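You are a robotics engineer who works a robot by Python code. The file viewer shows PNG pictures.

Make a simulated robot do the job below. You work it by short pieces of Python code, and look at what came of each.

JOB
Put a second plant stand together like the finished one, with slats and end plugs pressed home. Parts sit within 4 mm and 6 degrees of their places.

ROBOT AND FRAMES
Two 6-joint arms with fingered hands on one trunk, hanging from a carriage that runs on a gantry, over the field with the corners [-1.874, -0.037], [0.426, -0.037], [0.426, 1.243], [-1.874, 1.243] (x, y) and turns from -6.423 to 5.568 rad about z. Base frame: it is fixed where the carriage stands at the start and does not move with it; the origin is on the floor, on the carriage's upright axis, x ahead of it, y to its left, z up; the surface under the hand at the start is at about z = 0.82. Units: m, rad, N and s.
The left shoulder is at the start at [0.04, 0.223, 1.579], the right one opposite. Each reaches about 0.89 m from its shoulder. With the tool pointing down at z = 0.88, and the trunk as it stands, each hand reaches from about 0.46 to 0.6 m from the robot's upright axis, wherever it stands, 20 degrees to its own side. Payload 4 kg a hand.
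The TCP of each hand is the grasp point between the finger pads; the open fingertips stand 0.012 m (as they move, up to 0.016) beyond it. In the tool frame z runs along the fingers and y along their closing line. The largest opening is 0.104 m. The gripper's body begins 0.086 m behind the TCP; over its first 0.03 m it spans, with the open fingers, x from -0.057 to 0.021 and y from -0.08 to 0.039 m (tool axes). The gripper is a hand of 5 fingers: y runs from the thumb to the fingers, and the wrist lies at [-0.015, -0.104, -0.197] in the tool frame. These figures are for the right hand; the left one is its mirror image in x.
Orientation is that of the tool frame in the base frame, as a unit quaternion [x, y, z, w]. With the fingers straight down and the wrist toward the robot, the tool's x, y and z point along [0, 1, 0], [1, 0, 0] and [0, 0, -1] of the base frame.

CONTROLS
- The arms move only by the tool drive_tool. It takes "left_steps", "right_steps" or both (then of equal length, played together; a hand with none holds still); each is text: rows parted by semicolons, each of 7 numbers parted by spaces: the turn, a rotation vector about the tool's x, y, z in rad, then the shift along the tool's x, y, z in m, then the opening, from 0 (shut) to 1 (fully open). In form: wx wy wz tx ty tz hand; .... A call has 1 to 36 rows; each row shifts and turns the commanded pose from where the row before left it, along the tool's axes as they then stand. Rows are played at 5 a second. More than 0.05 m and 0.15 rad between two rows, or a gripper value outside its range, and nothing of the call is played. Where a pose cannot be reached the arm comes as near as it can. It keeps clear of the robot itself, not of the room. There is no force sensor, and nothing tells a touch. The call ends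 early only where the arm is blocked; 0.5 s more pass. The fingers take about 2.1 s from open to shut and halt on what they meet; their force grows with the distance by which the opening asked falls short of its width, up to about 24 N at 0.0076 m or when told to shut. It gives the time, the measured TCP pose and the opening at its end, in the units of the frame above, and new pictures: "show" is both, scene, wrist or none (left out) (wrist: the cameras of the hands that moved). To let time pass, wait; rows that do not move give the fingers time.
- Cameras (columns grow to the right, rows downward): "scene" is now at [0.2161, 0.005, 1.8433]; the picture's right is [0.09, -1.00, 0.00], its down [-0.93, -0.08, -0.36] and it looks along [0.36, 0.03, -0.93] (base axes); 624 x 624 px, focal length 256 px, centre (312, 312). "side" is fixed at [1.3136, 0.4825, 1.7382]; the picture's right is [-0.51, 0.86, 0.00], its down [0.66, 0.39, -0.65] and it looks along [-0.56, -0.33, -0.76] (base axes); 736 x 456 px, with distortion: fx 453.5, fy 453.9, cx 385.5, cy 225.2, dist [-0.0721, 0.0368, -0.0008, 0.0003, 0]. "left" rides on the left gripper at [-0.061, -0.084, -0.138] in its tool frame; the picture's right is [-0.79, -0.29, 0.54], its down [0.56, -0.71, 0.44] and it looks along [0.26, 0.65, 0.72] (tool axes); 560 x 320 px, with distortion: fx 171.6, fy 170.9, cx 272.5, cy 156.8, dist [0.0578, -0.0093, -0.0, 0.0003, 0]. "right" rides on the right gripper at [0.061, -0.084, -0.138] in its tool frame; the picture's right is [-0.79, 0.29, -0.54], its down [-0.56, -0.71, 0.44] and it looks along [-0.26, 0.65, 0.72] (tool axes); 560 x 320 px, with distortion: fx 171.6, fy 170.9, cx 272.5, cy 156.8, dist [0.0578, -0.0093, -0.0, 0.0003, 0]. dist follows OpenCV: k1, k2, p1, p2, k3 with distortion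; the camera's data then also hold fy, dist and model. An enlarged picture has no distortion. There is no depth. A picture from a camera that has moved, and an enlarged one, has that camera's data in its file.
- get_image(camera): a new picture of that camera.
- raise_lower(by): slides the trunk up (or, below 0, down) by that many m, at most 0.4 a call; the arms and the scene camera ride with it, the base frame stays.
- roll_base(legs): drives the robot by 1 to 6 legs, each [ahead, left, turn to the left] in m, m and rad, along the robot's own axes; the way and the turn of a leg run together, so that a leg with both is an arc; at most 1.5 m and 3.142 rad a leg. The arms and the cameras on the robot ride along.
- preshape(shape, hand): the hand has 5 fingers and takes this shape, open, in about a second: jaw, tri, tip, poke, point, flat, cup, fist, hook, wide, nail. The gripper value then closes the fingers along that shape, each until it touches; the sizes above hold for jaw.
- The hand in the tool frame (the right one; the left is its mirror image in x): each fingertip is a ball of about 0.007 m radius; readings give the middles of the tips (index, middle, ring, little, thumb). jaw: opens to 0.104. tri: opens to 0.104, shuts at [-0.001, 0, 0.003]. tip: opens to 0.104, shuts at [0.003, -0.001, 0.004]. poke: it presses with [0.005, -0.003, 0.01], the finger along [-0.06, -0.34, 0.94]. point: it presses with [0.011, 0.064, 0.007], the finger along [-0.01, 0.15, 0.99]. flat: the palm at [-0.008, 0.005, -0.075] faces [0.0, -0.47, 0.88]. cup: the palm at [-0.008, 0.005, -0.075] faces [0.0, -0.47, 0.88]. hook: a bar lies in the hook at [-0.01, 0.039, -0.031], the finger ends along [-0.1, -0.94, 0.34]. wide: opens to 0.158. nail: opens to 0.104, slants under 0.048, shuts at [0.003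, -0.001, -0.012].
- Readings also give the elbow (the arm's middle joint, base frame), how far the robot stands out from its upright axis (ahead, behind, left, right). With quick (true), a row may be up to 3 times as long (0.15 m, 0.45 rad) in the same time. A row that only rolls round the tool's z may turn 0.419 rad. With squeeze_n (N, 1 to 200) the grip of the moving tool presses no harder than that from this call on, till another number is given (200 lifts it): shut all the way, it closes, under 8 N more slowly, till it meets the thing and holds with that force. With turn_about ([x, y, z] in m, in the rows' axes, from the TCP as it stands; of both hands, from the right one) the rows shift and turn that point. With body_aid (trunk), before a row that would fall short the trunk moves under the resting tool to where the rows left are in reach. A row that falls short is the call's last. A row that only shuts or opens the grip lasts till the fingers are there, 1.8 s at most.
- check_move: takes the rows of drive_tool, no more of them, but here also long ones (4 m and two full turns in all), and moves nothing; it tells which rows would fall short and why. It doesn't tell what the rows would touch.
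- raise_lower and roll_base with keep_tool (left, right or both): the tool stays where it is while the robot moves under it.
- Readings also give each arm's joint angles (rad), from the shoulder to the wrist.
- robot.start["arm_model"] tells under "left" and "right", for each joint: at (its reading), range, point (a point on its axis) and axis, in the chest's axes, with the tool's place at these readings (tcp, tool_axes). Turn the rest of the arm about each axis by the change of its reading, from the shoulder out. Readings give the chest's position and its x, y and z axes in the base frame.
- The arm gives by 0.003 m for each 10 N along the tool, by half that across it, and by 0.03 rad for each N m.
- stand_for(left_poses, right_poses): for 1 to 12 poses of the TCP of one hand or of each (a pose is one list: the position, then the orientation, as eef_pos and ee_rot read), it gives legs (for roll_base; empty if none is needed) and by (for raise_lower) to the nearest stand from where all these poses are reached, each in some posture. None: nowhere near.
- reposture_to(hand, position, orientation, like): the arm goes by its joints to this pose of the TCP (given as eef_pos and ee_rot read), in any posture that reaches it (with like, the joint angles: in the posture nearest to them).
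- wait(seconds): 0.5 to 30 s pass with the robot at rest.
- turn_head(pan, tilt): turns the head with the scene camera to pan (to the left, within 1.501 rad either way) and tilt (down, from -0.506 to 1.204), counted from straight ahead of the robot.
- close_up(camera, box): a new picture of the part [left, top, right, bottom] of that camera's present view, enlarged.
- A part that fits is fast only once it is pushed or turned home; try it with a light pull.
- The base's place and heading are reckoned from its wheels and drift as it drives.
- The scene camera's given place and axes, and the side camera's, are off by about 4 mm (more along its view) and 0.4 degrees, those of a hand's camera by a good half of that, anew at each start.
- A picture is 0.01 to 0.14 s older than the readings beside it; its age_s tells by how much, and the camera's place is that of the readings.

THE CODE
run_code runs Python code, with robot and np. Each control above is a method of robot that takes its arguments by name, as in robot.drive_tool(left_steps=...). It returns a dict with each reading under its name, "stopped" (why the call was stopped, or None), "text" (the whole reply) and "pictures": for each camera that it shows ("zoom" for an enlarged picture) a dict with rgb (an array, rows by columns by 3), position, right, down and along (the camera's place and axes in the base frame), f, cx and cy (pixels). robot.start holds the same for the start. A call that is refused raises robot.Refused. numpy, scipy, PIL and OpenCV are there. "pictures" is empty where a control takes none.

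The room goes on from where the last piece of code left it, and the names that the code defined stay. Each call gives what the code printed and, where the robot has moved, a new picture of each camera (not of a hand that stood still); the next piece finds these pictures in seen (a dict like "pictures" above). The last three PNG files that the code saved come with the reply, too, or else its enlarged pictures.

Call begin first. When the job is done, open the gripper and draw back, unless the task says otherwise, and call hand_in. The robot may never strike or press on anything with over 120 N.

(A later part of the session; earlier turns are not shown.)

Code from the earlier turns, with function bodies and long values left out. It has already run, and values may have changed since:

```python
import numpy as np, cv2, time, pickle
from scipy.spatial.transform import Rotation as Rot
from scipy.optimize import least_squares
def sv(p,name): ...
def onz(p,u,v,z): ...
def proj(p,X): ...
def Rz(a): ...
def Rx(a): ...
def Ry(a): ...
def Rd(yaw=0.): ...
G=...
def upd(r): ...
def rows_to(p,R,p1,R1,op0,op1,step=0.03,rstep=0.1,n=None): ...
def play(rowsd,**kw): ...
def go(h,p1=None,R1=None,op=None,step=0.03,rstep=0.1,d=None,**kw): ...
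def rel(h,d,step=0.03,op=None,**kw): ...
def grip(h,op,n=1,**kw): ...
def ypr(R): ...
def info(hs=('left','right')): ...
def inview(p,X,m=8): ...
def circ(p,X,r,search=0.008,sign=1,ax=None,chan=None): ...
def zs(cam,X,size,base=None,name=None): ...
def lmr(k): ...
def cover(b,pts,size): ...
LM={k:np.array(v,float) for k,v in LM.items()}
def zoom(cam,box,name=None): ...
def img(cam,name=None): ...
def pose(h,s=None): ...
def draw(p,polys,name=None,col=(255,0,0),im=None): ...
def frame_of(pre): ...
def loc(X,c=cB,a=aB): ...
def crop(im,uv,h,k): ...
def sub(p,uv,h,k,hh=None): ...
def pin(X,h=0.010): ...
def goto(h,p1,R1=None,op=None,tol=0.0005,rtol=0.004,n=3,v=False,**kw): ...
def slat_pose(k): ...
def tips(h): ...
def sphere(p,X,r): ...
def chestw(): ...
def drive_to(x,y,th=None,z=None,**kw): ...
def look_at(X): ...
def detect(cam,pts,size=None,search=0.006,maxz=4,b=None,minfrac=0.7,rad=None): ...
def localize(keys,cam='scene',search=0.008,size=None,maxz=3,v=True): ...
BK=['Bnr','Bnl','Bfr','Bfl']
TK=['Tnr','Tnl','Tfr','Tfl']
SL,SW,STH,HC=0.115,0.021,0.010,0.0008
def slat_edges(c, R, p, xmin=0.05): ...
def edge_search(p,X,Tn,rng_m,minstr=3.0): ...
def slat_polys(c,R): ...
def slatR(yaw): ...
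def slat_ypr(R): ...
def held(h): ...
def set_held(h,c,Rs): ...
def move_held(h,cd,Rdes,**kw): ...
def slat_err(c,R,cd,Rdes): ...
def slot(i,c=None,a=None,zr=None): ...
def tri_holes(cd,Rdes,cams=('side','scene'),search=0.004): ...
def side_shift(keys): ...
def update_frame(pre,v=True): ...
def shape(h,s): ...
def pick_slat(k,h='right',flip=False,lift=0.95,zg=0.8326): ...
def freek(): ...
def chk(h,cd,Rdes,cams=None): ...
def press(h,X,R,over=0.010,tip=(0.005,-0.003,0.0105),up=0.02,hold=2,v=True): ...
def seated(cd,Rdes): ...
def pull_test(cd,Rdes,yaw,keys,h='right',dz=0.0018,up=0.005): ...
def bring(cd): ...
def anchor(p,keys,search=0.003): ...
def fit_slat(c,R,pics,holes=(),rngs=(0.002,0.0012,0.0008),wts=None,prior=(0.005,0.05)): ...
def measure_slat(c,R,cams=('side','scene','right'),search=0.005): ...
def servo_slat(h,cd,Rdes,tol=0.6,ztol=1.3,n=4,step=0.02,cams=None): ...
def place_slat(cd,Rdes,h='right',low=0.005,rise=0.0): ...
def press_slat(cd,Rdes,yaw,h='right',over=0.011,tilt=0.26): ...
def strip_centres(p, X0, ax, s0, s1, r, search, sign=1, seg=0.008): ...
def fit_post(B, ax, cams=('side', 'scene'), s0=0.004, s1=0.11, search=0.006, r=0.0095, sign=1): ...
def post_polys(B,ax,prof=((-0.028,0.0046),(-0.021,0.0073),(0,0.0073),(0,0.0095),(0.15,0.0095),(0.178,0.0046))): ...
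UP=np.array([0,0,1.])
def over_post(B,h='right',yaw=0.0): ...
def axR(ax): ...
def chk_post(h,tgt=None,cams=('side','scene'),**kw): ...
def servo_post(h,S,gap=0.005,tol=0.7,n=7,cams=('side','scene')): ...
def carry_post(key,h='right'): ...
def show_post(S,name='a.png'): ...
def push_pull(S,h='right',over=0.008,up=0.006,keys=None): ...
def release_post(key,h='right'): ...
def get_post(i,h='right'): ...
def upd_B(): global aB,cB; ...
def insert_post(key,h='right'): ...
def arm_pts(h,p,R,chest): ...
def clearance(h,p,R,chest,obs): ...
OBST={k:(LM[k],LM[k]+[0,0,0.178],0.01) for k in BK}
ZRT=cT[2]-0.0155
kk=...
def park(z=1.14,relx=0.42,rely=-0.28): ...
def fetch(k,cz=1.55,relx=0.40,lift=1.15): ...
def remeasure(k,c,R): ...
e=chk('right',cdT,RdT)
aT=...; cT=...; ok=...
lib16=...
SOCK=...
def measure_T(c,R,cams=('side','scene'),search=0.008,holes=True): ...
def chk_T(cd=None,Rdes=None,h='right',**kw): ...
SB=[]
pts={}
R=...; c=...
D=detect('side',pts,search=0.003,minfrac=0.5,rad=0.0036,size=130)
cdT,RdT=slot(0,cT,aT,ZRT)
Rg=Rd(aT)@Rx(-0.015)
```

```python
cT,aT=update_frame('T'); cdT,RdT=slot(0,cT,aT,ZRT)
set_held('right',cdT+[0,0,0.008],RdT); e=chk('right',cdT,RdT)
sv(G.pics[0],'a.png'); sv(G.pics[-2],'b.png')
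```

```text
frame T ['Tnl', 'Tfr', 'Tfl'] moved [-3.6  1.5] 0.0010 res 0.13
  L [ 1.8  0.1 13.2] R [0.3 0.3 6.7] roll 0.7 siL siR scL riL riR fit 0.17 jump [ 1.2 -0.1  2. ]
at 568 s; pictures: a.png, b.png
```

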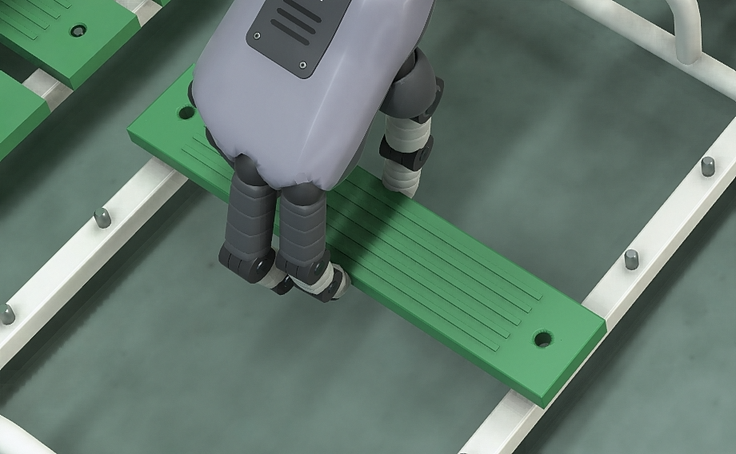

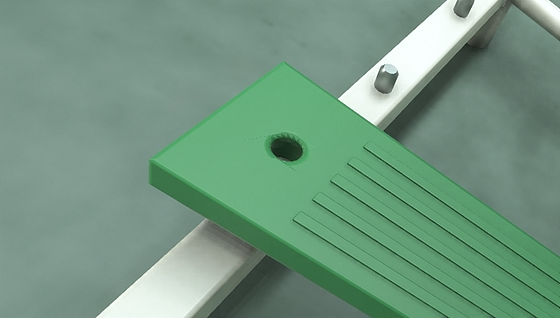

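```python
c,R=held('right')
move_held('right',cdT+[0,0,0.0095],RdT,step=0.003); e=chk('right',cdT,RdT)
if max(np.linalg.norm(x[:2]) for x in e)>1.3:
    c,R=held('right'); move_held('right',c+0.55*(cdT+[0,0,0.0095]-c),RdT,step=0.003); e=chk('right',cdT,RdT)
rel('right',[0,0,-0.008],step=0.002); e=chk('right',cdT,RdT); sv(G.pics[0],'a.png')
if max(np.linalg.norm(x[:2]) for x in e)<2 and max(x[2] for x in e)<4:
    rel('right',[-0.002,0.045,0],step=0.004)
    for k in TK: LM[k]=LM[k]+[-0.002,0.044,0]
    cT,aT=update_frame('T'); cdT,RdT=slot(0,cT,aT,ZRT); print(cT,np.degrees(aT)); e=chk('right',cdT,RdT)
```

```text
L [ 0.5 -0.1  9.5] R [-0.8  0.  11.3] roll 0.2 siL siR scL riL riR fit 0.18 jump [-1.1  0.7 -0.2]
  L [0.1 0.2 0.5] R [-0.4  0.2  3.1] roll 0.2 siL siR scL riL riR fit 0.18 jump [ 0.4 -0.6 -1.5]
frame T ['Tnl', 'Tfr', 'Tfl'] moved [-0.2 -1.3] 0.0015 res 0.09
[0.9602 0.1118 0.8806] -3.481845639632338
  L [-0.4  0.9  0.2] R [-0.4  0.9  2.5] roll 0.4 siL siR scL riL riR fit 0.19 jump [0.2 0.8 1.8]
at 573 s; pictures: scene, right, side, a.png
```

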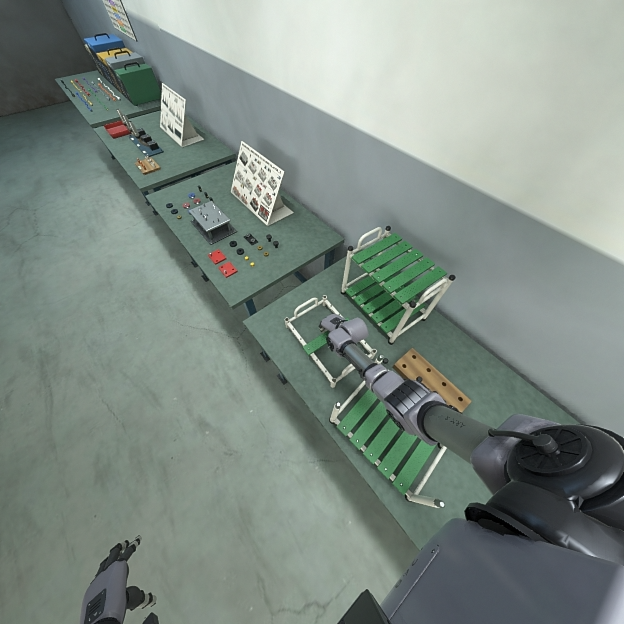

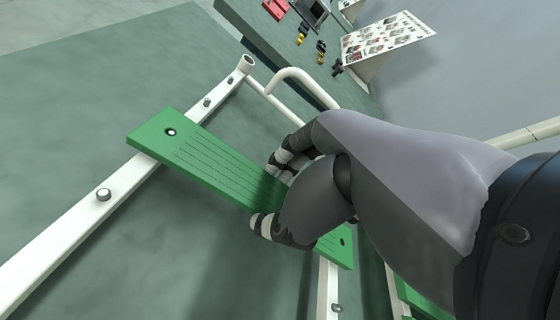

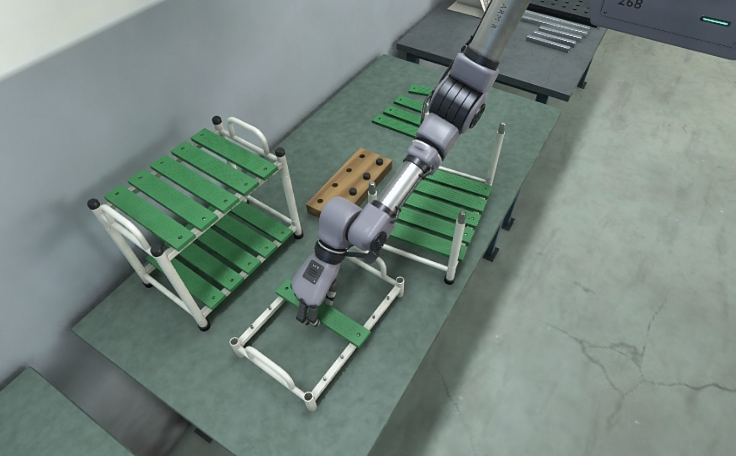

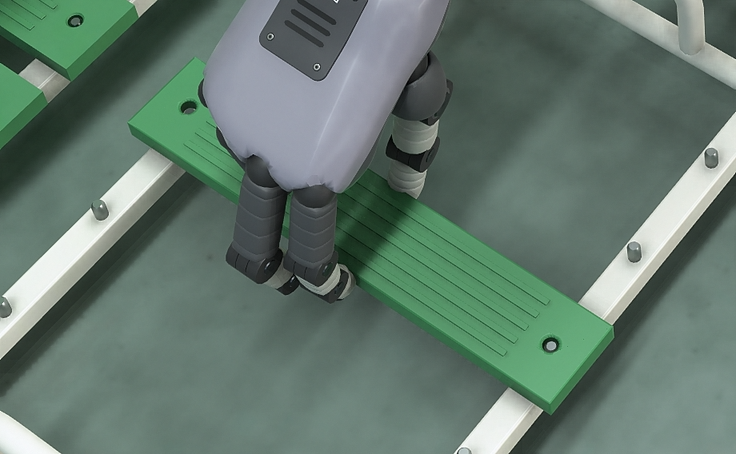

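```python
rel('right',[0,-0.001,0]); grip('right',0.5); rel('right',[0,0,0.045],step=0.008)
go('right',cdT+[-0.01,0.03,0.07],Rd(aT),step=0.015)
cT,aT=update_frame('T'); cdT,RdT=slot(0,cT,aT,ZRT); seated(cdT,RdT); sa=G.pics[0]
ch=[0.42,0.511,1.53,0]
for off in (0.09,-0.09):
    out=[]
    for yaw in (-0.3,-0.15,0,0.15,0.3):
        for tilt in (0.15,0.26):
            R=Rd(yaw)@Rx(-tilt); P=cdT+RdT@[off,0,0.0]; w=9
            for dz in (-0.003,0.05):
                q,e,o=clearance('right',P+[0,0,dz],R,ch,OBST); k=min(o,key=o.get)
                if o[k]<w: w=o[k]; kk=k; qq=q
            out.append((w,kk,yaw,tilt,qq,e))
    out.sort(key=lambda r:-r[0]); print(off)
    for r in out[:4]: print('  ',*r)
print(clearance('right',cdT,Rd(aT),ch,OBST))
```

```text
frame T ['Tnl', 'Tfr', 'Tfl'] moved [-0.2  0.6] -0.0001 res 0.07
seated? {'sL': array([-0.2, -0.4]), 'sR': array([-0.2, -0.2])}
0.09
   0.055 Bfr 0.3 0.15 [ 0.26  0.16  0.    0.97  0.71 -0.56 -0.76] 0.0
   0.039 Bfl 0.15 0.26 [ 0.19  0.13  0.    1.02  0.65 -0.36 -0.62] 0.0
   0.037 Bfl 0.15 0.15 [ 0.23  0.12  0.    0.99  0.47 -0.47 -0.47] 0.0
   0.036 Bfr 0.3 0.26 [ 0.23  0.19  0.    0.99  0.94 -0.48 -0.95] 0.0001
-0.09
   0.03 Bfr 0 0.15 [ 0.43  0.4   0.    0.6   1.11 -0.42 -0.92] 0.0
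   0.027 Bfr 0 0.26 [ 0.18  0.45  0.    1.04  0.91 -0.42 -0.56] 0.0
   0.015 Fshelf 0.15 0.15 [ 0.28  0.48  0.    0.96  1.01 -0.62 -0.76] 0.0
   0.011 Fshelf 0.15 0.26 [ 0.24  0.5   0.    0.97  1.23 -0.53 -0.93] 0.0
(array([ 0.32,  0.22,  0.  ,  0.85,  0.33, -0.55, -0.17]), np.float64(0.0), {'Bnr': np.float64(0.204), 'Bnl': np.float64(0.188), 'Bfr': np.float64(0.044), 'Bfl': np.float64(0.078), 'Fpost': np.float64(0.141), 'Fshelf': np.float64(0.131), 'Fhandle': np.float64(0.203)})
at 577 s; pictures: scene, right, side, 1360_zoom.png, 1361_zoom.png, 1363_zoom.png
```

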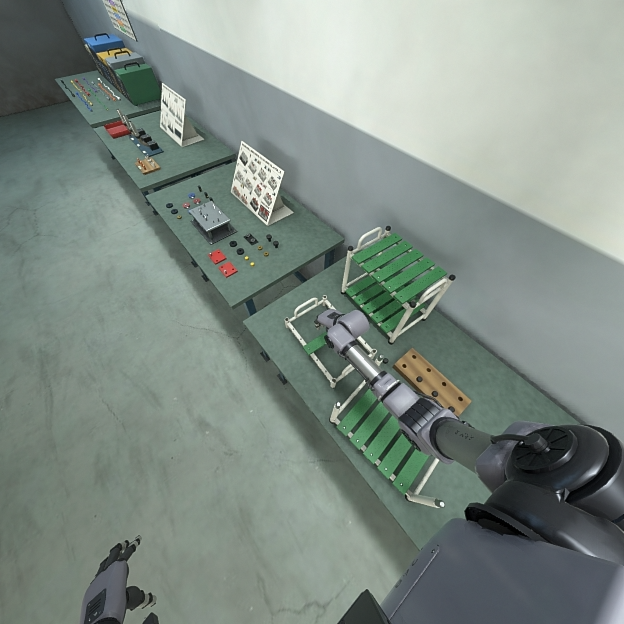

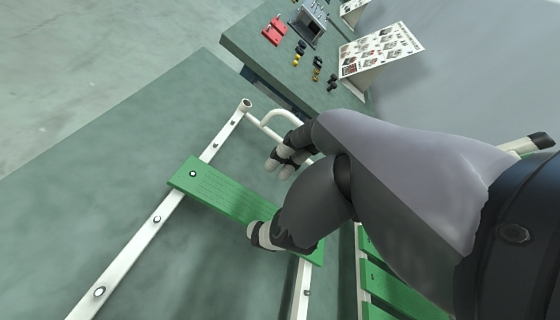

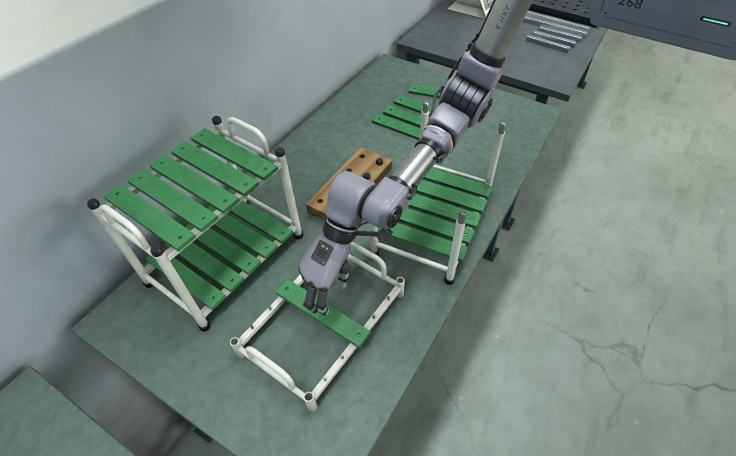

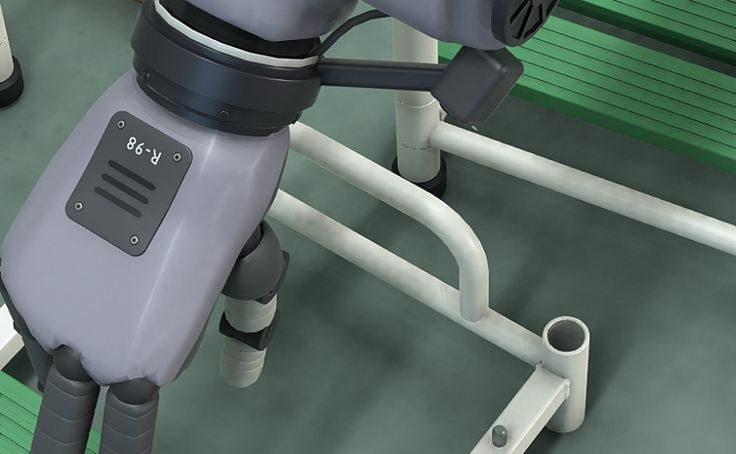

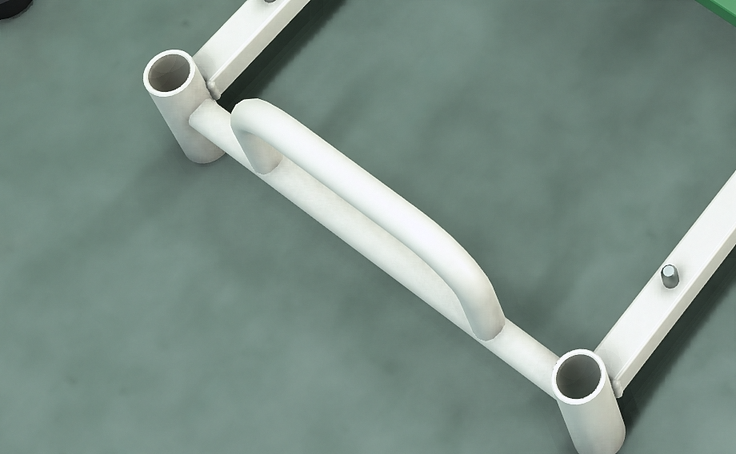

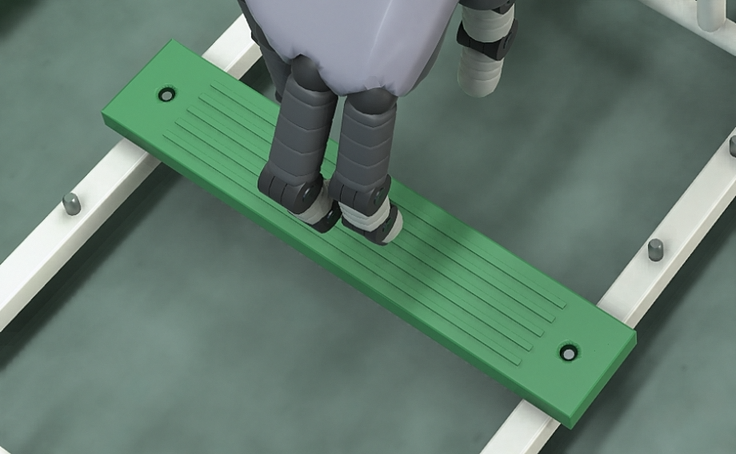

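```python
def press(h,X,R,over=0.010,tip=None,up=0.02,hold=4,v=True,pic=None):
    if tip is None: tip=np.array([0.0053*(1 if h=='right' else -1),-0.0015,0.0035])-0.007*R[2]
    P=np.array(X)-R@tip
    if not goto(h,P+[0,0,up],R,tol=0.0015,rtol=0.012,n=2,step=0.02):
        if not goto(h,P+[0,0,up],R,tol=0.0015,rtol=0.012,n=2,step=0.01): return False
    p0,Rm=pose(h); o=G.op[h]
    rows=rows_to(p0,Rm,P+[0,0,0.002],Rm,o,o,0.01)+rows_to(P+[0,0,0.002],Rm,P-[0,0,over],Rm,o,o,0.003)+[np.r_[np.zeros(6),o]]*hold
    r=play({h:rows}); p1,R1=pose(h)
    if v: print('  press dev',((p1-P)*1e3).round(1),'F~%.0f'%((p1[2]-P[2]+over)/0.0003),'tip',G.s[h+'_fingertips'][0],[l for l in r['text'].split('\n') if 'block' in l or 'short' in l or 'back' in l])
    if pic is not None: z=zs('side',X,123); pic.append(sub(z,proj(z,X)[0],110,2)['rgb'])
    rel(h,[0,0,up+over],step=0.01)
    return True
shape('right','poke'); G.op['right']=0.0; grip('right',0.0); pic=[]
for off,yaw,tilt in ((0.09,0.2,0.22),(-0.09,-0.03,0.26)):
    press('right',cdT+RdT@[off,0,-0.0005],Rd(yaw)@Rx(-tilt),over=0.013,pic=pic)
go('right',cdT+[-0.01,0.03,0.07],Rd(aT),step=0.015)
cT,aT=update_frame('T'); cdT,RdT=slot(0,cT,aT,ZRT); seated(cdT,RdT); sb=G.pics[0]
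sv(np.hstack(pic),'a.png')
sv(np.hstack([sub(q,proj(q,cdT+RdT@[s*0.1,0,0])[0],22,5)['rgb'] for s in (1,-1) for q in (sa,sb)]),'b.png')
```

```text
press dev [ 3.   0.3 -2.2] F~36 tip [0.0051, -0.0091, -0.0018] []
  press dev [ 7.1 -1.7 -2.3] F~36 tip [0.0048, -0.006, 0.0011] []
frame: only []
seated? {}
Traceback (most recent call last):
  File "code70", line 18, in <module>
    cT,aT=update_frame('T'); cdT,RdT=slot(0,cT,aT,ZRT); seated(cdT,RdT); sb=G.pics[0]
                                                                            ~~~~~~^^^
IndexError: list index out of range
at 595 s; pictures: scene, right, side, 1381_zoom.png, 1382_zoom.png, 1384_zoom.png
```

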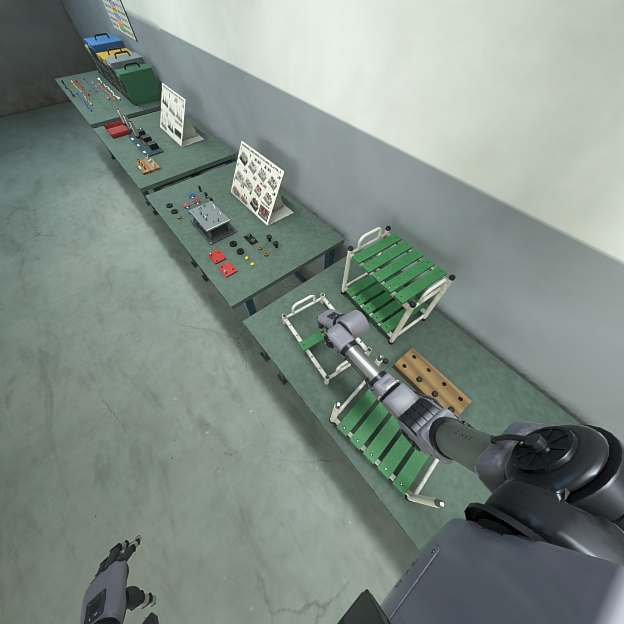

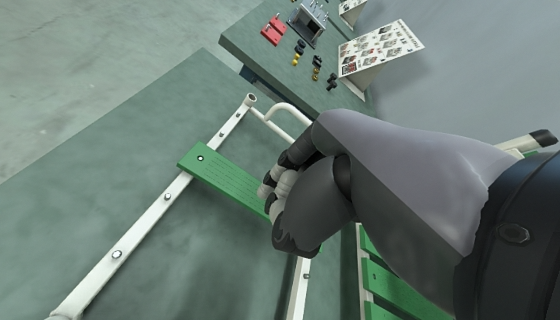

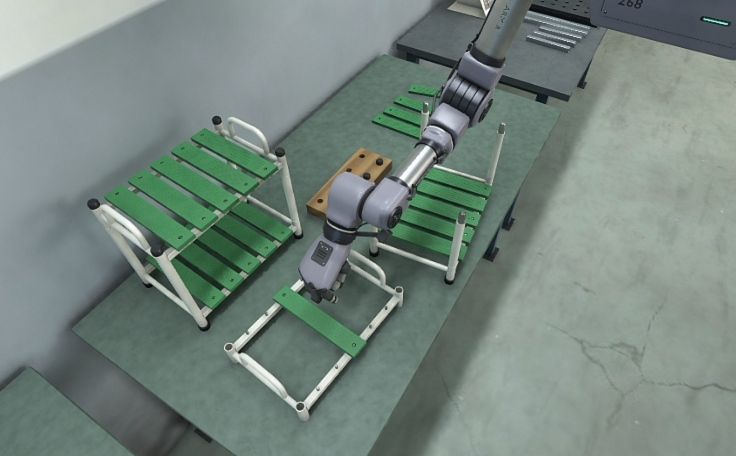

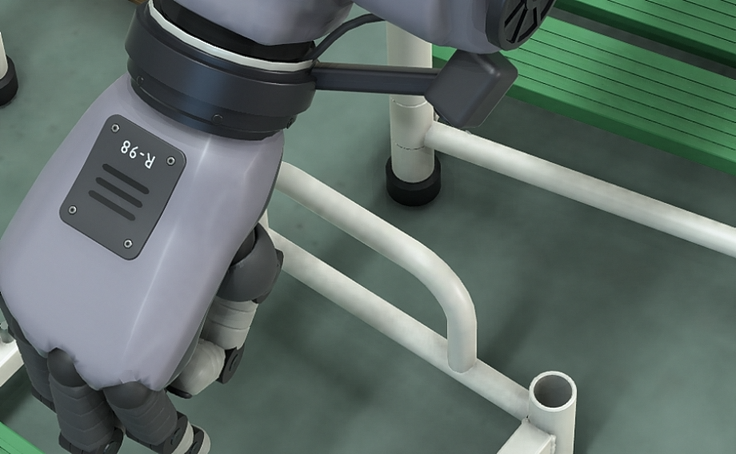

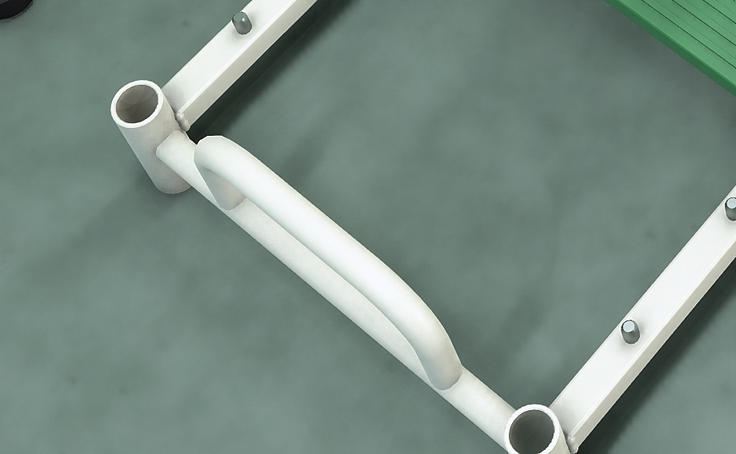

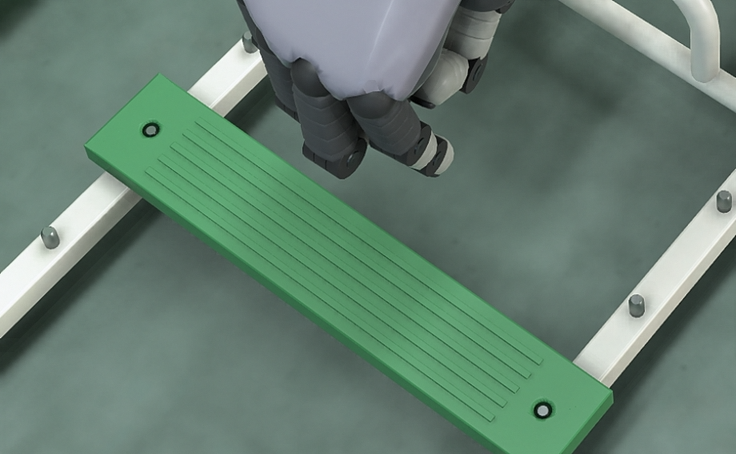

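```python
sv(np.hstack(pic),'a.png')
sd=img('side')
for k,uv in (('Tnl',(399,290)),('Tfr',(229,347)),('Tfl',(300,406))): print(k,onz(sd,*uv,0.8807),LM[k])
A=np.array([onz(sd,*uv,0.8807) for uv in ((399,290),(229,347),(300,406))]); c=(A[0]+A[1])/2; d=A[2]-A[0]; a=np.arctan2(d[1],d[0])
for k,v in SOCK.items(): LM['T'+k]=c+Rz(a)@v
cT,aT=update_frame('T'); cdT,RdT=slot(0,cT,aT,ZRT); print(cT,np.degrees(aT)); seated(cdT,RdT)
upd_B()
for k in BK:
    B,ax,n,m=fit_post(LM[k],UP,cams=('side',)); print(k,((B-LM[k])*1e3).round(1),np.degrees(ax[:2]).round(2),n)
```

```text
Tnl [0.8308 0.2323 0.8807] [0.8064 0.2219 0.8805]
Tfr [1.1286 0.0019 0.8807] [1.1136 0.0029 0.8808]
Tfl [1.1483 0.1992 0.8807] [1.1257 0.2024 0.8807]
frame T ['Tnl', 'Tfr', 'Tfl'] moved [ 0.  -0.2] 0.0027 res 0.28
[0.9798 0.1168 0.8807] -5.791408251393034
seated? {'sL': array([-0.2, -0.3]), 'sR': array([ 0., -0.])}
B moved [ 0.  -0.1] -0.0004 2 res 0.04
Bnr [-2.3  7.3  0. ] [ 1.32 -3.97] [5]
Bnl [ 0.1 -0.2  0. ] [-0.    0.02] [13]
Bfr [ 0.1 -0.1  0. ] [-0.03  0.05] [5]
Bfl [-0.  0.  0.] [-0.01  0.04] [12]
at 595 s; pictures: a.png
```

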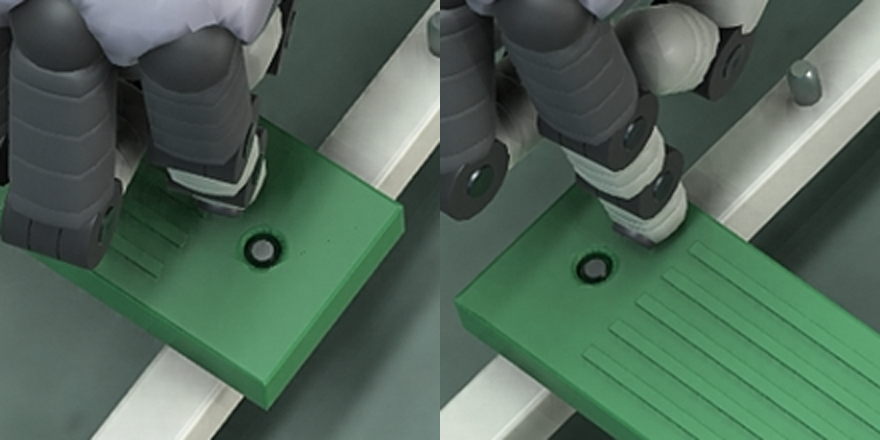

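```python
print(clearance('right',cdT,Rd(aT),ch,OBST))
def track():
    D=detect('side',{k:LM[k] for k in TK},search=0.012,size=230); D2=detect('side',{'sL':cdT+RdT@[0.1,0,-HC],'sR':cdT+RdT@[-0.1,0,-HC]},search=0.008,minfrac=0.4,rad=0.0036)
    P0={**{k:LM[k] for k in TK},'sL':cdT+RdT@[0.1,0,-HC],'sR':cdT+RdT@[-0.1,0,-HC]}
    print('tcp',((pose('right')[0]-cdT)*1e3).round(1),{k:((d['X']-P0[k])*1e3)[:2].round(1).tolist() for k,d in {**D,**D2}.items()})
    if 'sL' in D2: q=D2['sL']['p']; return sub(q,D2['sL']['uv'],20,4)['rgb']
    return np.zeros((160,160,3),np.uint8)
shape('right','tri'); Rg=Rd(aT)@Rx(-0.015)
goto('right',cdT+[0,0,0.035],Rg,op=0.6,n=2,tol=0.001,step=0.015)
goto('right',cdT+[0,0,-0.001],Rg,n=2,tol=0.0008,step=0.01)
grip('right',0,squeeze_n=200); print(G.s['right_opening'])
ims=[track()]
for i in range(3):
    rel('right',[0,0,0.002],step=0.002); ims.append(track())
sv(np.hstack(ims),'a.png')
```

```text
(array([ 0.41,  0.19,  0.  ,  0.72,  0.27, -0.5 , -0.11]), np.float64(0.0), {'Bnr': np.float64(0.232), 'Bnl': np.float64(0.214), 'Bfr': np.float64(0.06), 'Bfl': np.float64(0.071), 'Fpost': np.float64(0.157), 'Fshelf': np.float64(0.141), 'Fhandle': np.float64(0.217)})
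0.0328
tcp [ 1.5  0.2 -0.9] {'Tnl': [0.1, -0.0], 'Tfr': [-0.2, 0.0], 'Tfl': [-0.3, -0.1], 'sL': [-0.2, -0.3], 'sR': [0.0, -0.0]}
tcp [ 0.4 -0.2 -1.2] {'Tnl': [-0.4, 0.1], 'Tfr': [-0.8, 0.2], 'Tfl': [-0.8, 0.1], 'sL': [-0.7, -0.1], 'sR': [-0.5, 0.2]}
tcp [-0.8 -1.2 -0. ] {'Tnl': [-1.4, 0.3], 'Tfr': [-1.6, 0.6], 'Tfl': [-1.9, 0.5], 'sL': [-1.8, 0.2], 'sR': [-1.4, 0.5]}
tcp [ 1.1 -1.7  3.9] {'Tnl': [-0.2, -0.5], 'Tfr': [-0.4, -0.2], 'Tfl': [-0.6, -0.3], 'sL': [-1.7, -1.8], 'sR': [-3.0, -4.3]}
at 604 s; pictures: scene, right, side, a.png
```

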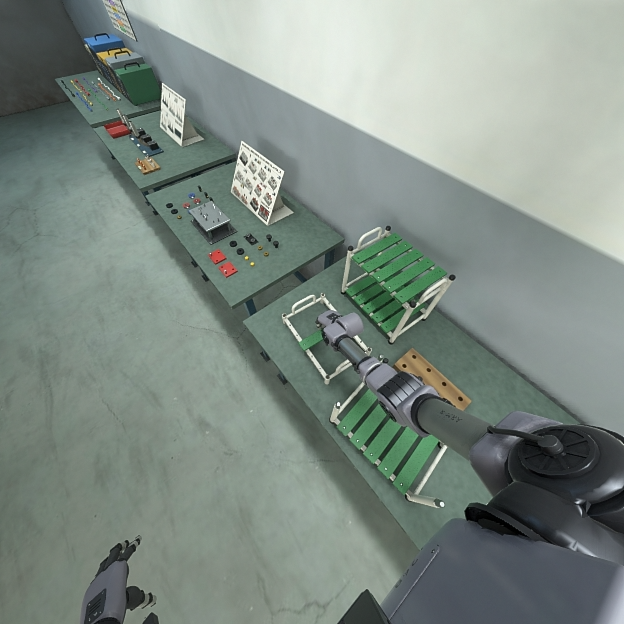

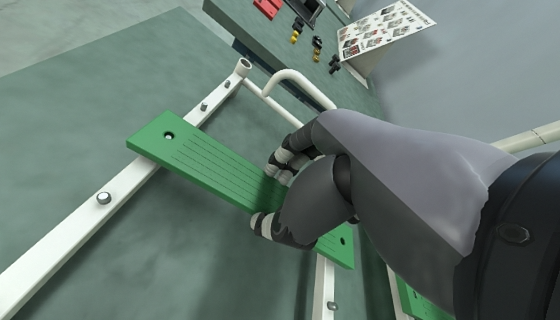

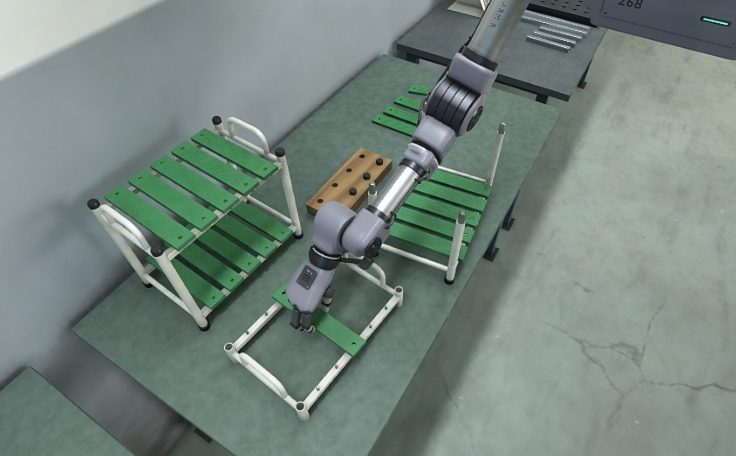

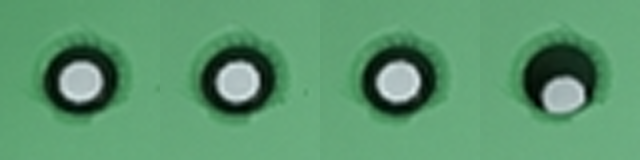

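```python
set_held('right',cdT+[0,0,0.005],RdT); rel('right',[0,0,-0.003],step=0.002); track()
out=[]
for cx,cy,ya in [(0.935,0.20,0.0),(0.935,0.20,0.1),(0.935,0.16,0.0)]:
  for dxo in (0,0.045,-0.045):
    for th in (-0.2,-0.1,0,0.1):
      for by in np.arange(0.10,0.42,0.04):
        for cz in (1.45,1.49,1.53):
            ch=[0.424,by,cz,th]; w=9; qs=[]
            for h,s in (('right',-1),('left',1)):
                for dz in (0,0.26):
                    if w<0: break
                    P=np.array([cx,cy,0.862+dz])+Rz(ya)@[s*dxo,s*0.1,0]
                    q,e,o=clearance(h,P,Rd(ya-s*np.pi/2),ch,OBST); k=min(o,key=o.get); qs.append(q)
                    if o[k]<w: w=o[k]; kk=h[0]+k
                    if e>1e-3 or q[1]<-0.14 or abs(q[5])>1.93 or q[3]<0.45: w=-9
            if w>0: out.append((w,kk,cx,cy,ya,dxo,th,round(by,2),cz,qs[0],qs[2],qs[1][5],qs[3][5]))
out.sort(key=lambda r:-r[0]); print(len(out))
for r in out[:14]: print(*r)
```

```text
tcp [ 1.6 -0.9  2. ] {'Tnl': [-0.2, -0.5], 'Tfr': [-0.4, -0.2], 'Tfl': [-0.6, -0.3], 'sL': [-1.4, -1.2], 'sR': [-1.7, -2.3]}
0
at 605 s; pictures: scene, side, 1434_zoom.png, 1435_zoom.png, 1437_zoom.png
```

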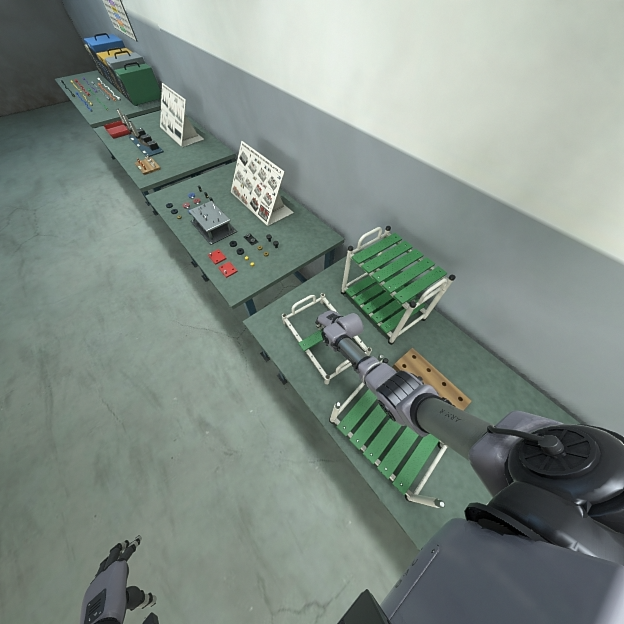

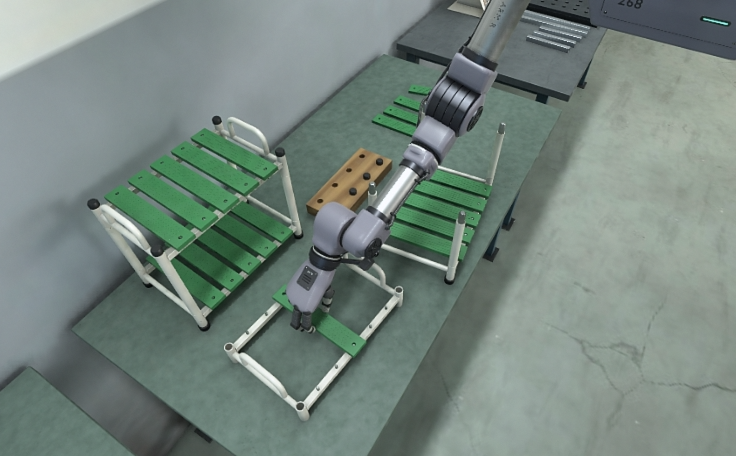

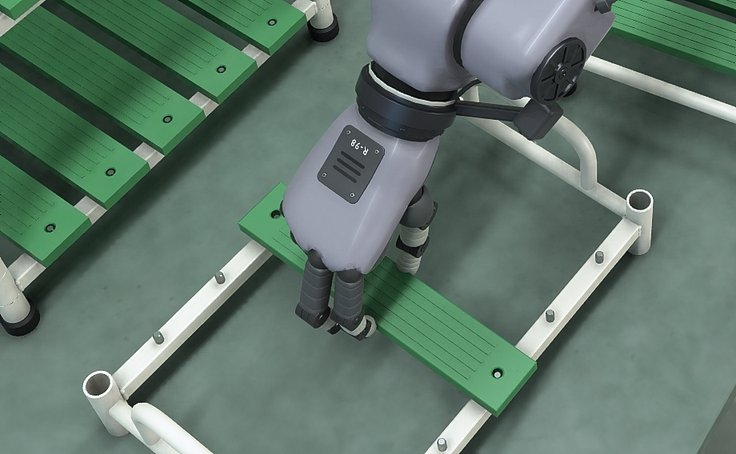

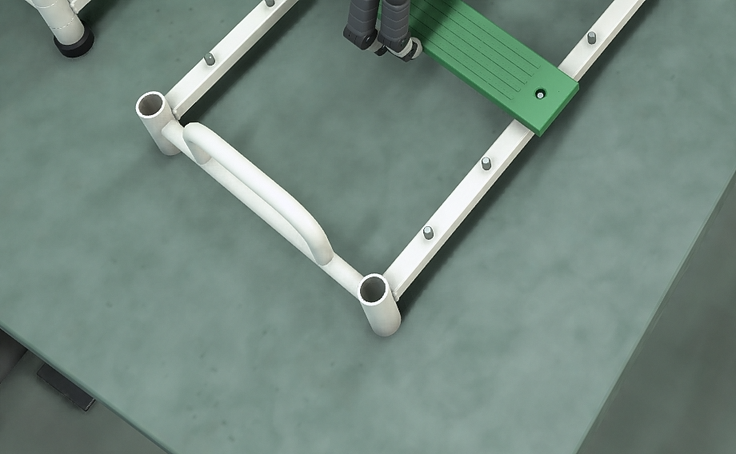

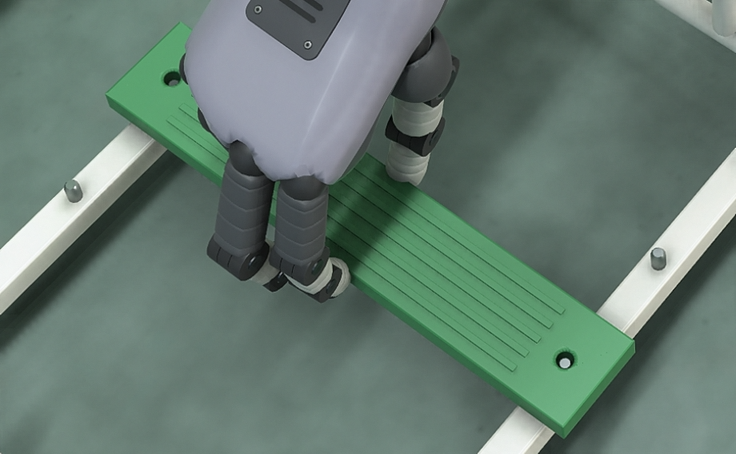

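```python
for cz in (1.45,1.49):
  for h,s in (('right',-1),('left',1)):
    for tiltf in (0,0.25,0.5):
      for dz,czz in ((0,cz),(0.26,1.625)):
        P=np.array([0.935,0.20+s*0.1,0.862+dz]); R=Ry(-tiltf)@Rd(-s*np.pi/2)
        q,e,o=clearance(h,P,R,[0.424,0.20,czz,0],OBST); k=min(o,key=o.get); print(cz,h,tiltf,dz,q,e,k,o[k])
```

```text
1.45 right 0 0 [ 0.48 -0.13  0.    0.98  0.54 -1.44 -1.58] 0.0 Bfr 0.023
1.45 right 0 0.26 [ 0.43 -0.15  0.    1.33  0.51 -1.7  -1.43] 0.0 Fshelf 0.147
1.45 right 0.25 0 [ 0.3  -0.15  0.    1.25  0.52 -1.32 -1.7 ] 0.0 Bfr 0.022
1.45 right 0.25 0.26 [ 0.27 -0.18  0.    1.54  0.47 -1.56 -1.57] 0.0 Fpost 0.134
1.45 right 0.5 0 [ 0.15 -0.16  0.    1.4   0.55 -1.15 -1.88] 0.0 Bfr 0.02
1.45 right 0.5 0.26 [ 0.13 -0.2   0.    1.68  0.47 -1.38 -1.75] 0.0 Fpost 0.108
1.45 left 0 0 [ 0.48 -0.13  0.    0.98  0.54 -1.44 -1.58] 0.0001 Bfl 0.016
1.45 left 0 0.26 [ 0.43 -0.15  0.    1.33  0.51 -1.7  -1.43] 0.0 Bfl 0.186
1.45 left 0.25 0 [ 0.29 -0.15  0.    1.25  0.52 -1.32 -1.7 ] 0.0 Bfl 0.0
1.45 left 0.25 0.26 [ 0.27 -0.18  0.    1.54  0.47 -1.56 -1.57] 0.0 Bfl 0.167
1.45 left 0.5 0 [ 0.15 -0.16  0.    1.4   0.55 -1.15 -1.88] 0.0001 Bfl 0.007
1.45 left 0.5 0.26 [ 0.13 -0.2   0.    1.68  0.47 -1.38 -1.75] 0.0 Bfl 0.147
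1.49 right 0 0 [ 0.57 -0.11  0.    0.7   0.58 -1.28 -1.69] 0.0 Fshelf 0.035
1.49 right 0 0.26 [ 0.43 -0.15  0.    1.33  0.51 -1.7  -1.43] 0.0 Fshelf 0.147
1.49 right 0.25 0 [ 0.34 -0.13  0.    1.06  0.56 -1.2  -1.78] 0.0001 Fshelf 0.032
1.49 right 0.25 0.26 [ 0.27 -0.18  0.    1.54  0.47 -1.56 -1.57] 0.0 Fpost 0.134
1.49 right 0.5 0 [ 0.19 -0.14  0.    1.23  0.61 -1.03 -1.96] 0.0 Bfr 0.029
1.49 right 0.5 0.26 [ 0.13 -0.2   0.    1.68  0.47 -1.38 -1.75] 0.0 Fpost 0.108
1.49 left 0 0 [ 0.57 -0.11  0.    0.7   0.58 -1.28 -1.69] 0.0001 Bfl 0.051
1.49 left 0 0.26 [ 0.43 -0.15  0.    1.33  0.51 -1.7  -1.43] 0.0 Bfl 0.186
1.49 left 0.25 0 [ 0.34 -0.13  0.    1.06  0.56 -1.2  -1.78] 0.0 Bfl 0.02
1.49 left 0.25 0.26 [ 0.27 -0.18  0.    1.54  0.47 -1.56 -1.57] 0.0 Bfl 0.167
1.49 left 0.5 0 [ 0.19 -0.14  0.    1.23  0.61 -1.03 -1.96] 0.0 Bfl 0.019
1.49 left 0.5 0.26 [ 0.13 -0.2   0.    1.68  0.47 -1.38 -1.75] 0.0 Bfl 0.147
at 605 s; pictures: none, as the robot has not moved
```

```python
for by in (0.511,0.46,0.42,0.38):
    row=[]
    for t in (0,0.33,0.66,1):
        P=cdT*(1-t)+t*np.array([0.935,0.205,cdT[2]]); a=aT*(1-t)
        q,e,o=clearance('right',P,Rd(a),[0.42,by,1.53,0],OBST); k=min(o,key=o.get); row.append((k,float(o[k]),float(q[1]),float(q[3])))
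    print(by,row)
for cy in (0.17,0.185,0.2):
  for h,s in (('right',-1),('left',1)):
    q,e,o=clearance(h,np.array([0.935,cy+s*0.1,0.862]),Rd(-s*np.pi/2),[0.424,cy,1.49,0],OBST); print(cy,h,q,e,{k:float(v) for k,v in o.items() if v<0.08})
```

```text
0.511 [('Bfr', 0.06, 0.19, 0.72), ('Bfl', 0.056, 0.16, 0.88), ('Bfl', 0.039, 0.12, 0.99), ('Bfl', 0.016, 0.07, 1.09)]
0.46 [('Bfr', 0.046, 0.11, 0.81), ('Bfr', 0.058, 0.07, 0.93), ('Bfl', 0.041, 0.02, 1.02), ('Bfl', 0.018, -0.03, 1.1)]
0.42 [('Bfr', 0.038, 0.04, 0.84), ('Bfr', 0.051, -0.01, 0.94), ('Bfl', 0.044, -0.05, 1.02), ('Bfl', 0.02, -0.11, 1.08)]
0.38 [('Bfr', 0.03, -0.03, 0.84), ('Bfr', 0.045, -0.08, 0.93), ('Bfl', 0.048, -0.13, 0.99), ('Bfl', 0.023, -0.18, 1.05)]
0.17 right [ 0.57 -0.11  0.    0.7   0.58 -1.28 -1.69] 0.0 {'Bfr': 0.075, 'Fpost': 0.031, 'Fshelf': 0.007, 'Fhandle': 0.074}
0.17 left [ 0.57 -0.11  0.    0.7   0.58 -1.28 -1.69] 0.0001 {'Bfl': 0.037}
0.185 right [ 0.57 -0.11  0.    0.7   0.58 -1.28 -1.69] 0.0 {'Bfr': 0.064, 'Fpost': 0.043, 'Fshelf': 0.021}
0.185 left [ 0.57 -0.11  0.    0.7   0.58 -1.28 -1.69] 0.0001 {'Bfl': 0.043}
0.2 right [ 0.57 -0.11  0.    0.7   0.58 -1.28 -1.69] 0.0 {'Bfr': 0.054, 'Fpost': 0.057, 'Fshelf': 0.035}
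0.2 left [ 0.57 -0.11  0.    0.7   0.58 -1.28 -1.69] 0.0001 {'Bfl': 0.051}
at 605 s; pictures: none, as the robot has not moved
```

```python
def slide_T(cx,cy,a):
    global cT,aT,cdT,RdT
    p,R=pose('right'); Q=Rz(a-aT); c1=np.array([cx,cy,cT[2]])
    go('right',Q@(p-cT)+c1,Q@R,step=0.004,rstep=0.008)
    for k,v in SOCK.items(): LM['T'+k]=c1+Rz(a)@v
    cT,aT=update_frame('T'); cdT,RdT=slot(0,cT,aT,ZRT); print(cT,np.degrees(aT))
rel('right',[0,0,-0.001])
slide_T(0.953,0.168,-0.035)
upd(robot.raise_lower(by=0.03,keep_tool='right')); info('right')
ch,_=chestw(); print(clearance('right',np.array([0.935,0.2,0.875]),Rd(0),[*ch,0],OBST))
track(); z=zs('side',LM['Bfl']+[0,0,0.2],250,None,'a.png')
```

```text
frame T ['Tnl', 'Tfr', 'Tfl'] moved [ 1.4 -3.2] -0.0268 res 0.28
[0.9536 0.1663 0.8807] -3.5420806598112518
right [0.9544 0.1662 0.8756] ypr [-2.24 -1.13  0.02] open 0.0318 tri q [ 0.32  0.12  0.    0.77  0.22 -0.43 -0.12]
base [0.4219, 0.5099, 0.005] chest [0.4205, 0.5109, 1.5594] head [-0.682, 1.005] t 610.5
(array([ 0.23,  0.07,  0.  ,  0.91,  0.14, -0.5 , -0.1 ]), np.float64(0.0001), {'Bnr': np.float64(0.223), 'Bnl': np.float64(0.168), 'Bfr': np.float64(0.062), 'Bfl': np.float64(0.029), 'Fpost': np.float64(0.214), 'Fshelf': np.float64(0.211), 'Fhandle': np.float64(0.276)})
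tcp [ 0.8 -0.1  0.5] {'Tnl': [-0.5, -0.2], 'Tfr': [-0.3, 0.7], 'Tfl': [-0.8, 0.7], 'sL': [-1.4, 0.1], 'sR': [0.1, 0.2]}
at 610 s; pictures: scene, right, left, side, a.png
```

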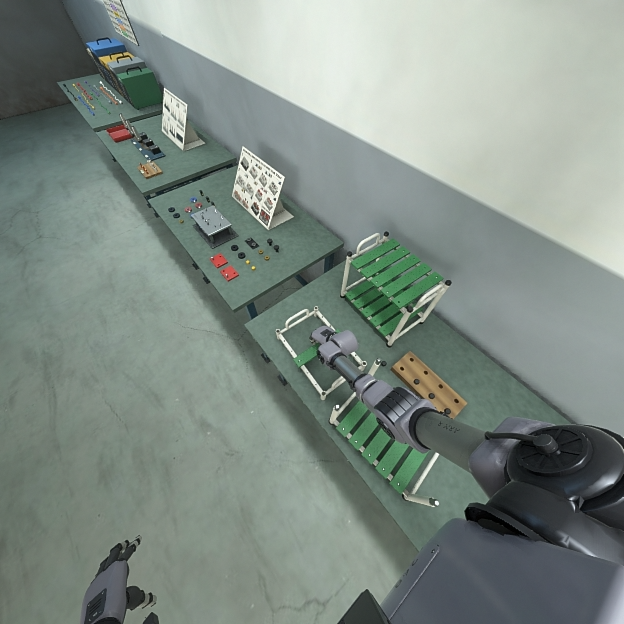

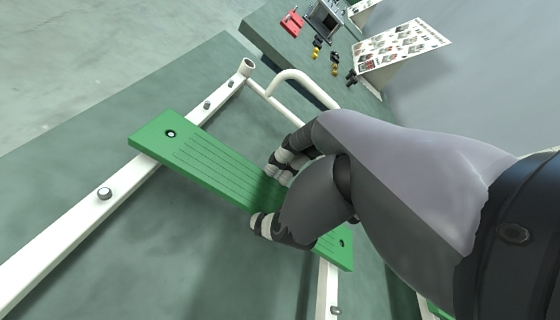

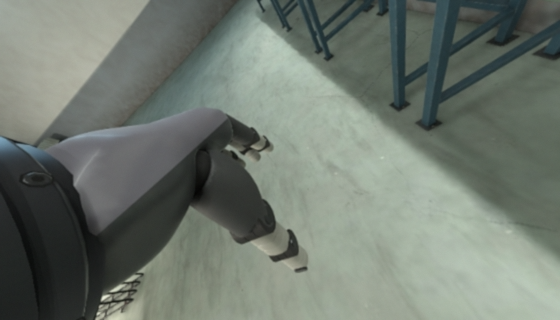

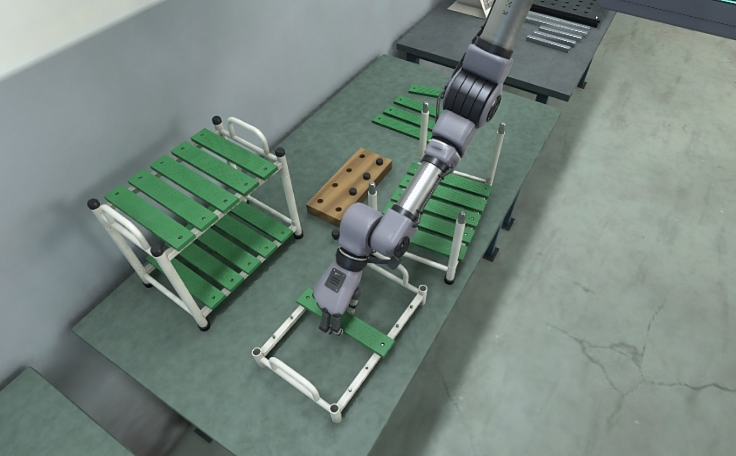

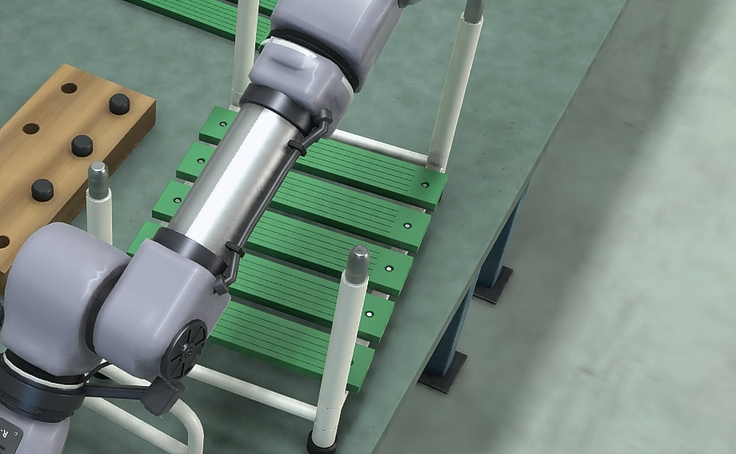

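```python
slide_T(0.934,0.201,0.01)
p,R=pose('right'); set_held('right',cdT+[0,0,0.0005],RdT)
rel('right',[0,0,0.02],step=0.002); e=chk('right',cdT,RdT); print(G.inh[0]*1e3,G.s['right_opening'])
cT,aT=update_frame('T'); print(cT,np.degrees(aT))
if min(x[2] for x in e)>12:
    p,R=pose('right'); go('right',[p[0],p[1]-0.01,1.0],step=0.02); go('right',[0.86,0.22,1.16],Rd(0),step=0.02)
    drive_to(-0.19,0.48,0); drive_to(-0.19,0.48,0,z=1.53); info(); look_at([0.3,0.2,0.85]); localize(SB+freek(),maxz=2)
    move_held('right',np.array([0.23,0.20,0.86]),slatR(0)); c0,R0_=held('right'); c1,R1=measure_slat(c0,R0_,('side','right'),search=0.007); set_held('right',c1,R1); print(c1,slat_ypr(R1),G.got,G.inh[0]*1e3)
```

```text
frame T ['Tnl', 'Tfr', 'Tfl'] moved [0.1 0. ] 0.0078 res 0.25
[0.9343 0.2006 0.8807] 1.0174521171673678
  L [-1.6  1.1 19.7] R [-1.6  1.1 21.4] roll 0.1 siL siR scL riL riR fit 0.19 jump [0.6 1.6 0.6]
[ 0.0763 -0.5382 -0.9307] 0.0318
frame T ['Tnl', 'Tfr', 'Tfl'] moved [-0.9  0.7] 0.0037 res 0.23
[0.9335 0.2011 0.8807] 1.2283973551924803
left [0.1222 0.8405 1.0223] ypr [-0.38 -0.08  0.24] open 0.1038 jaw q [-0.6   0.48  0.    2.14  0.19 -0.86  0.33]
right [0.2459 0.1868 1.1311] ypr [-0.94  0.24  0.08] open 0.0315 tri q [-0.04  0.11  0.    2.18  0.08 -1.49  0.07]
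base [-0.1886, 0.4818, -0.008] chest [-0.1902, 0.4822, 1.5311] head [-0.682, 1.005] t 623.5
localize ['s8R', 's9R', 'sB0L', 'sB1L', 'sB3L'] shift mm [-0.3 -0.7] rot -0.0009 res max 0.30 off [-0.0005  0.0006 -0.0004]
[0.2304 0.2008 0.8593] [-0.3879 -0.2875 -0.2805] siL siR riL riR [ 0.6393  0.346  -0.7776]
at 627 s; pictures: scene, right, left, side, 1478_zoom.png, 1480_zoom.png, 1481_zoom.png
```

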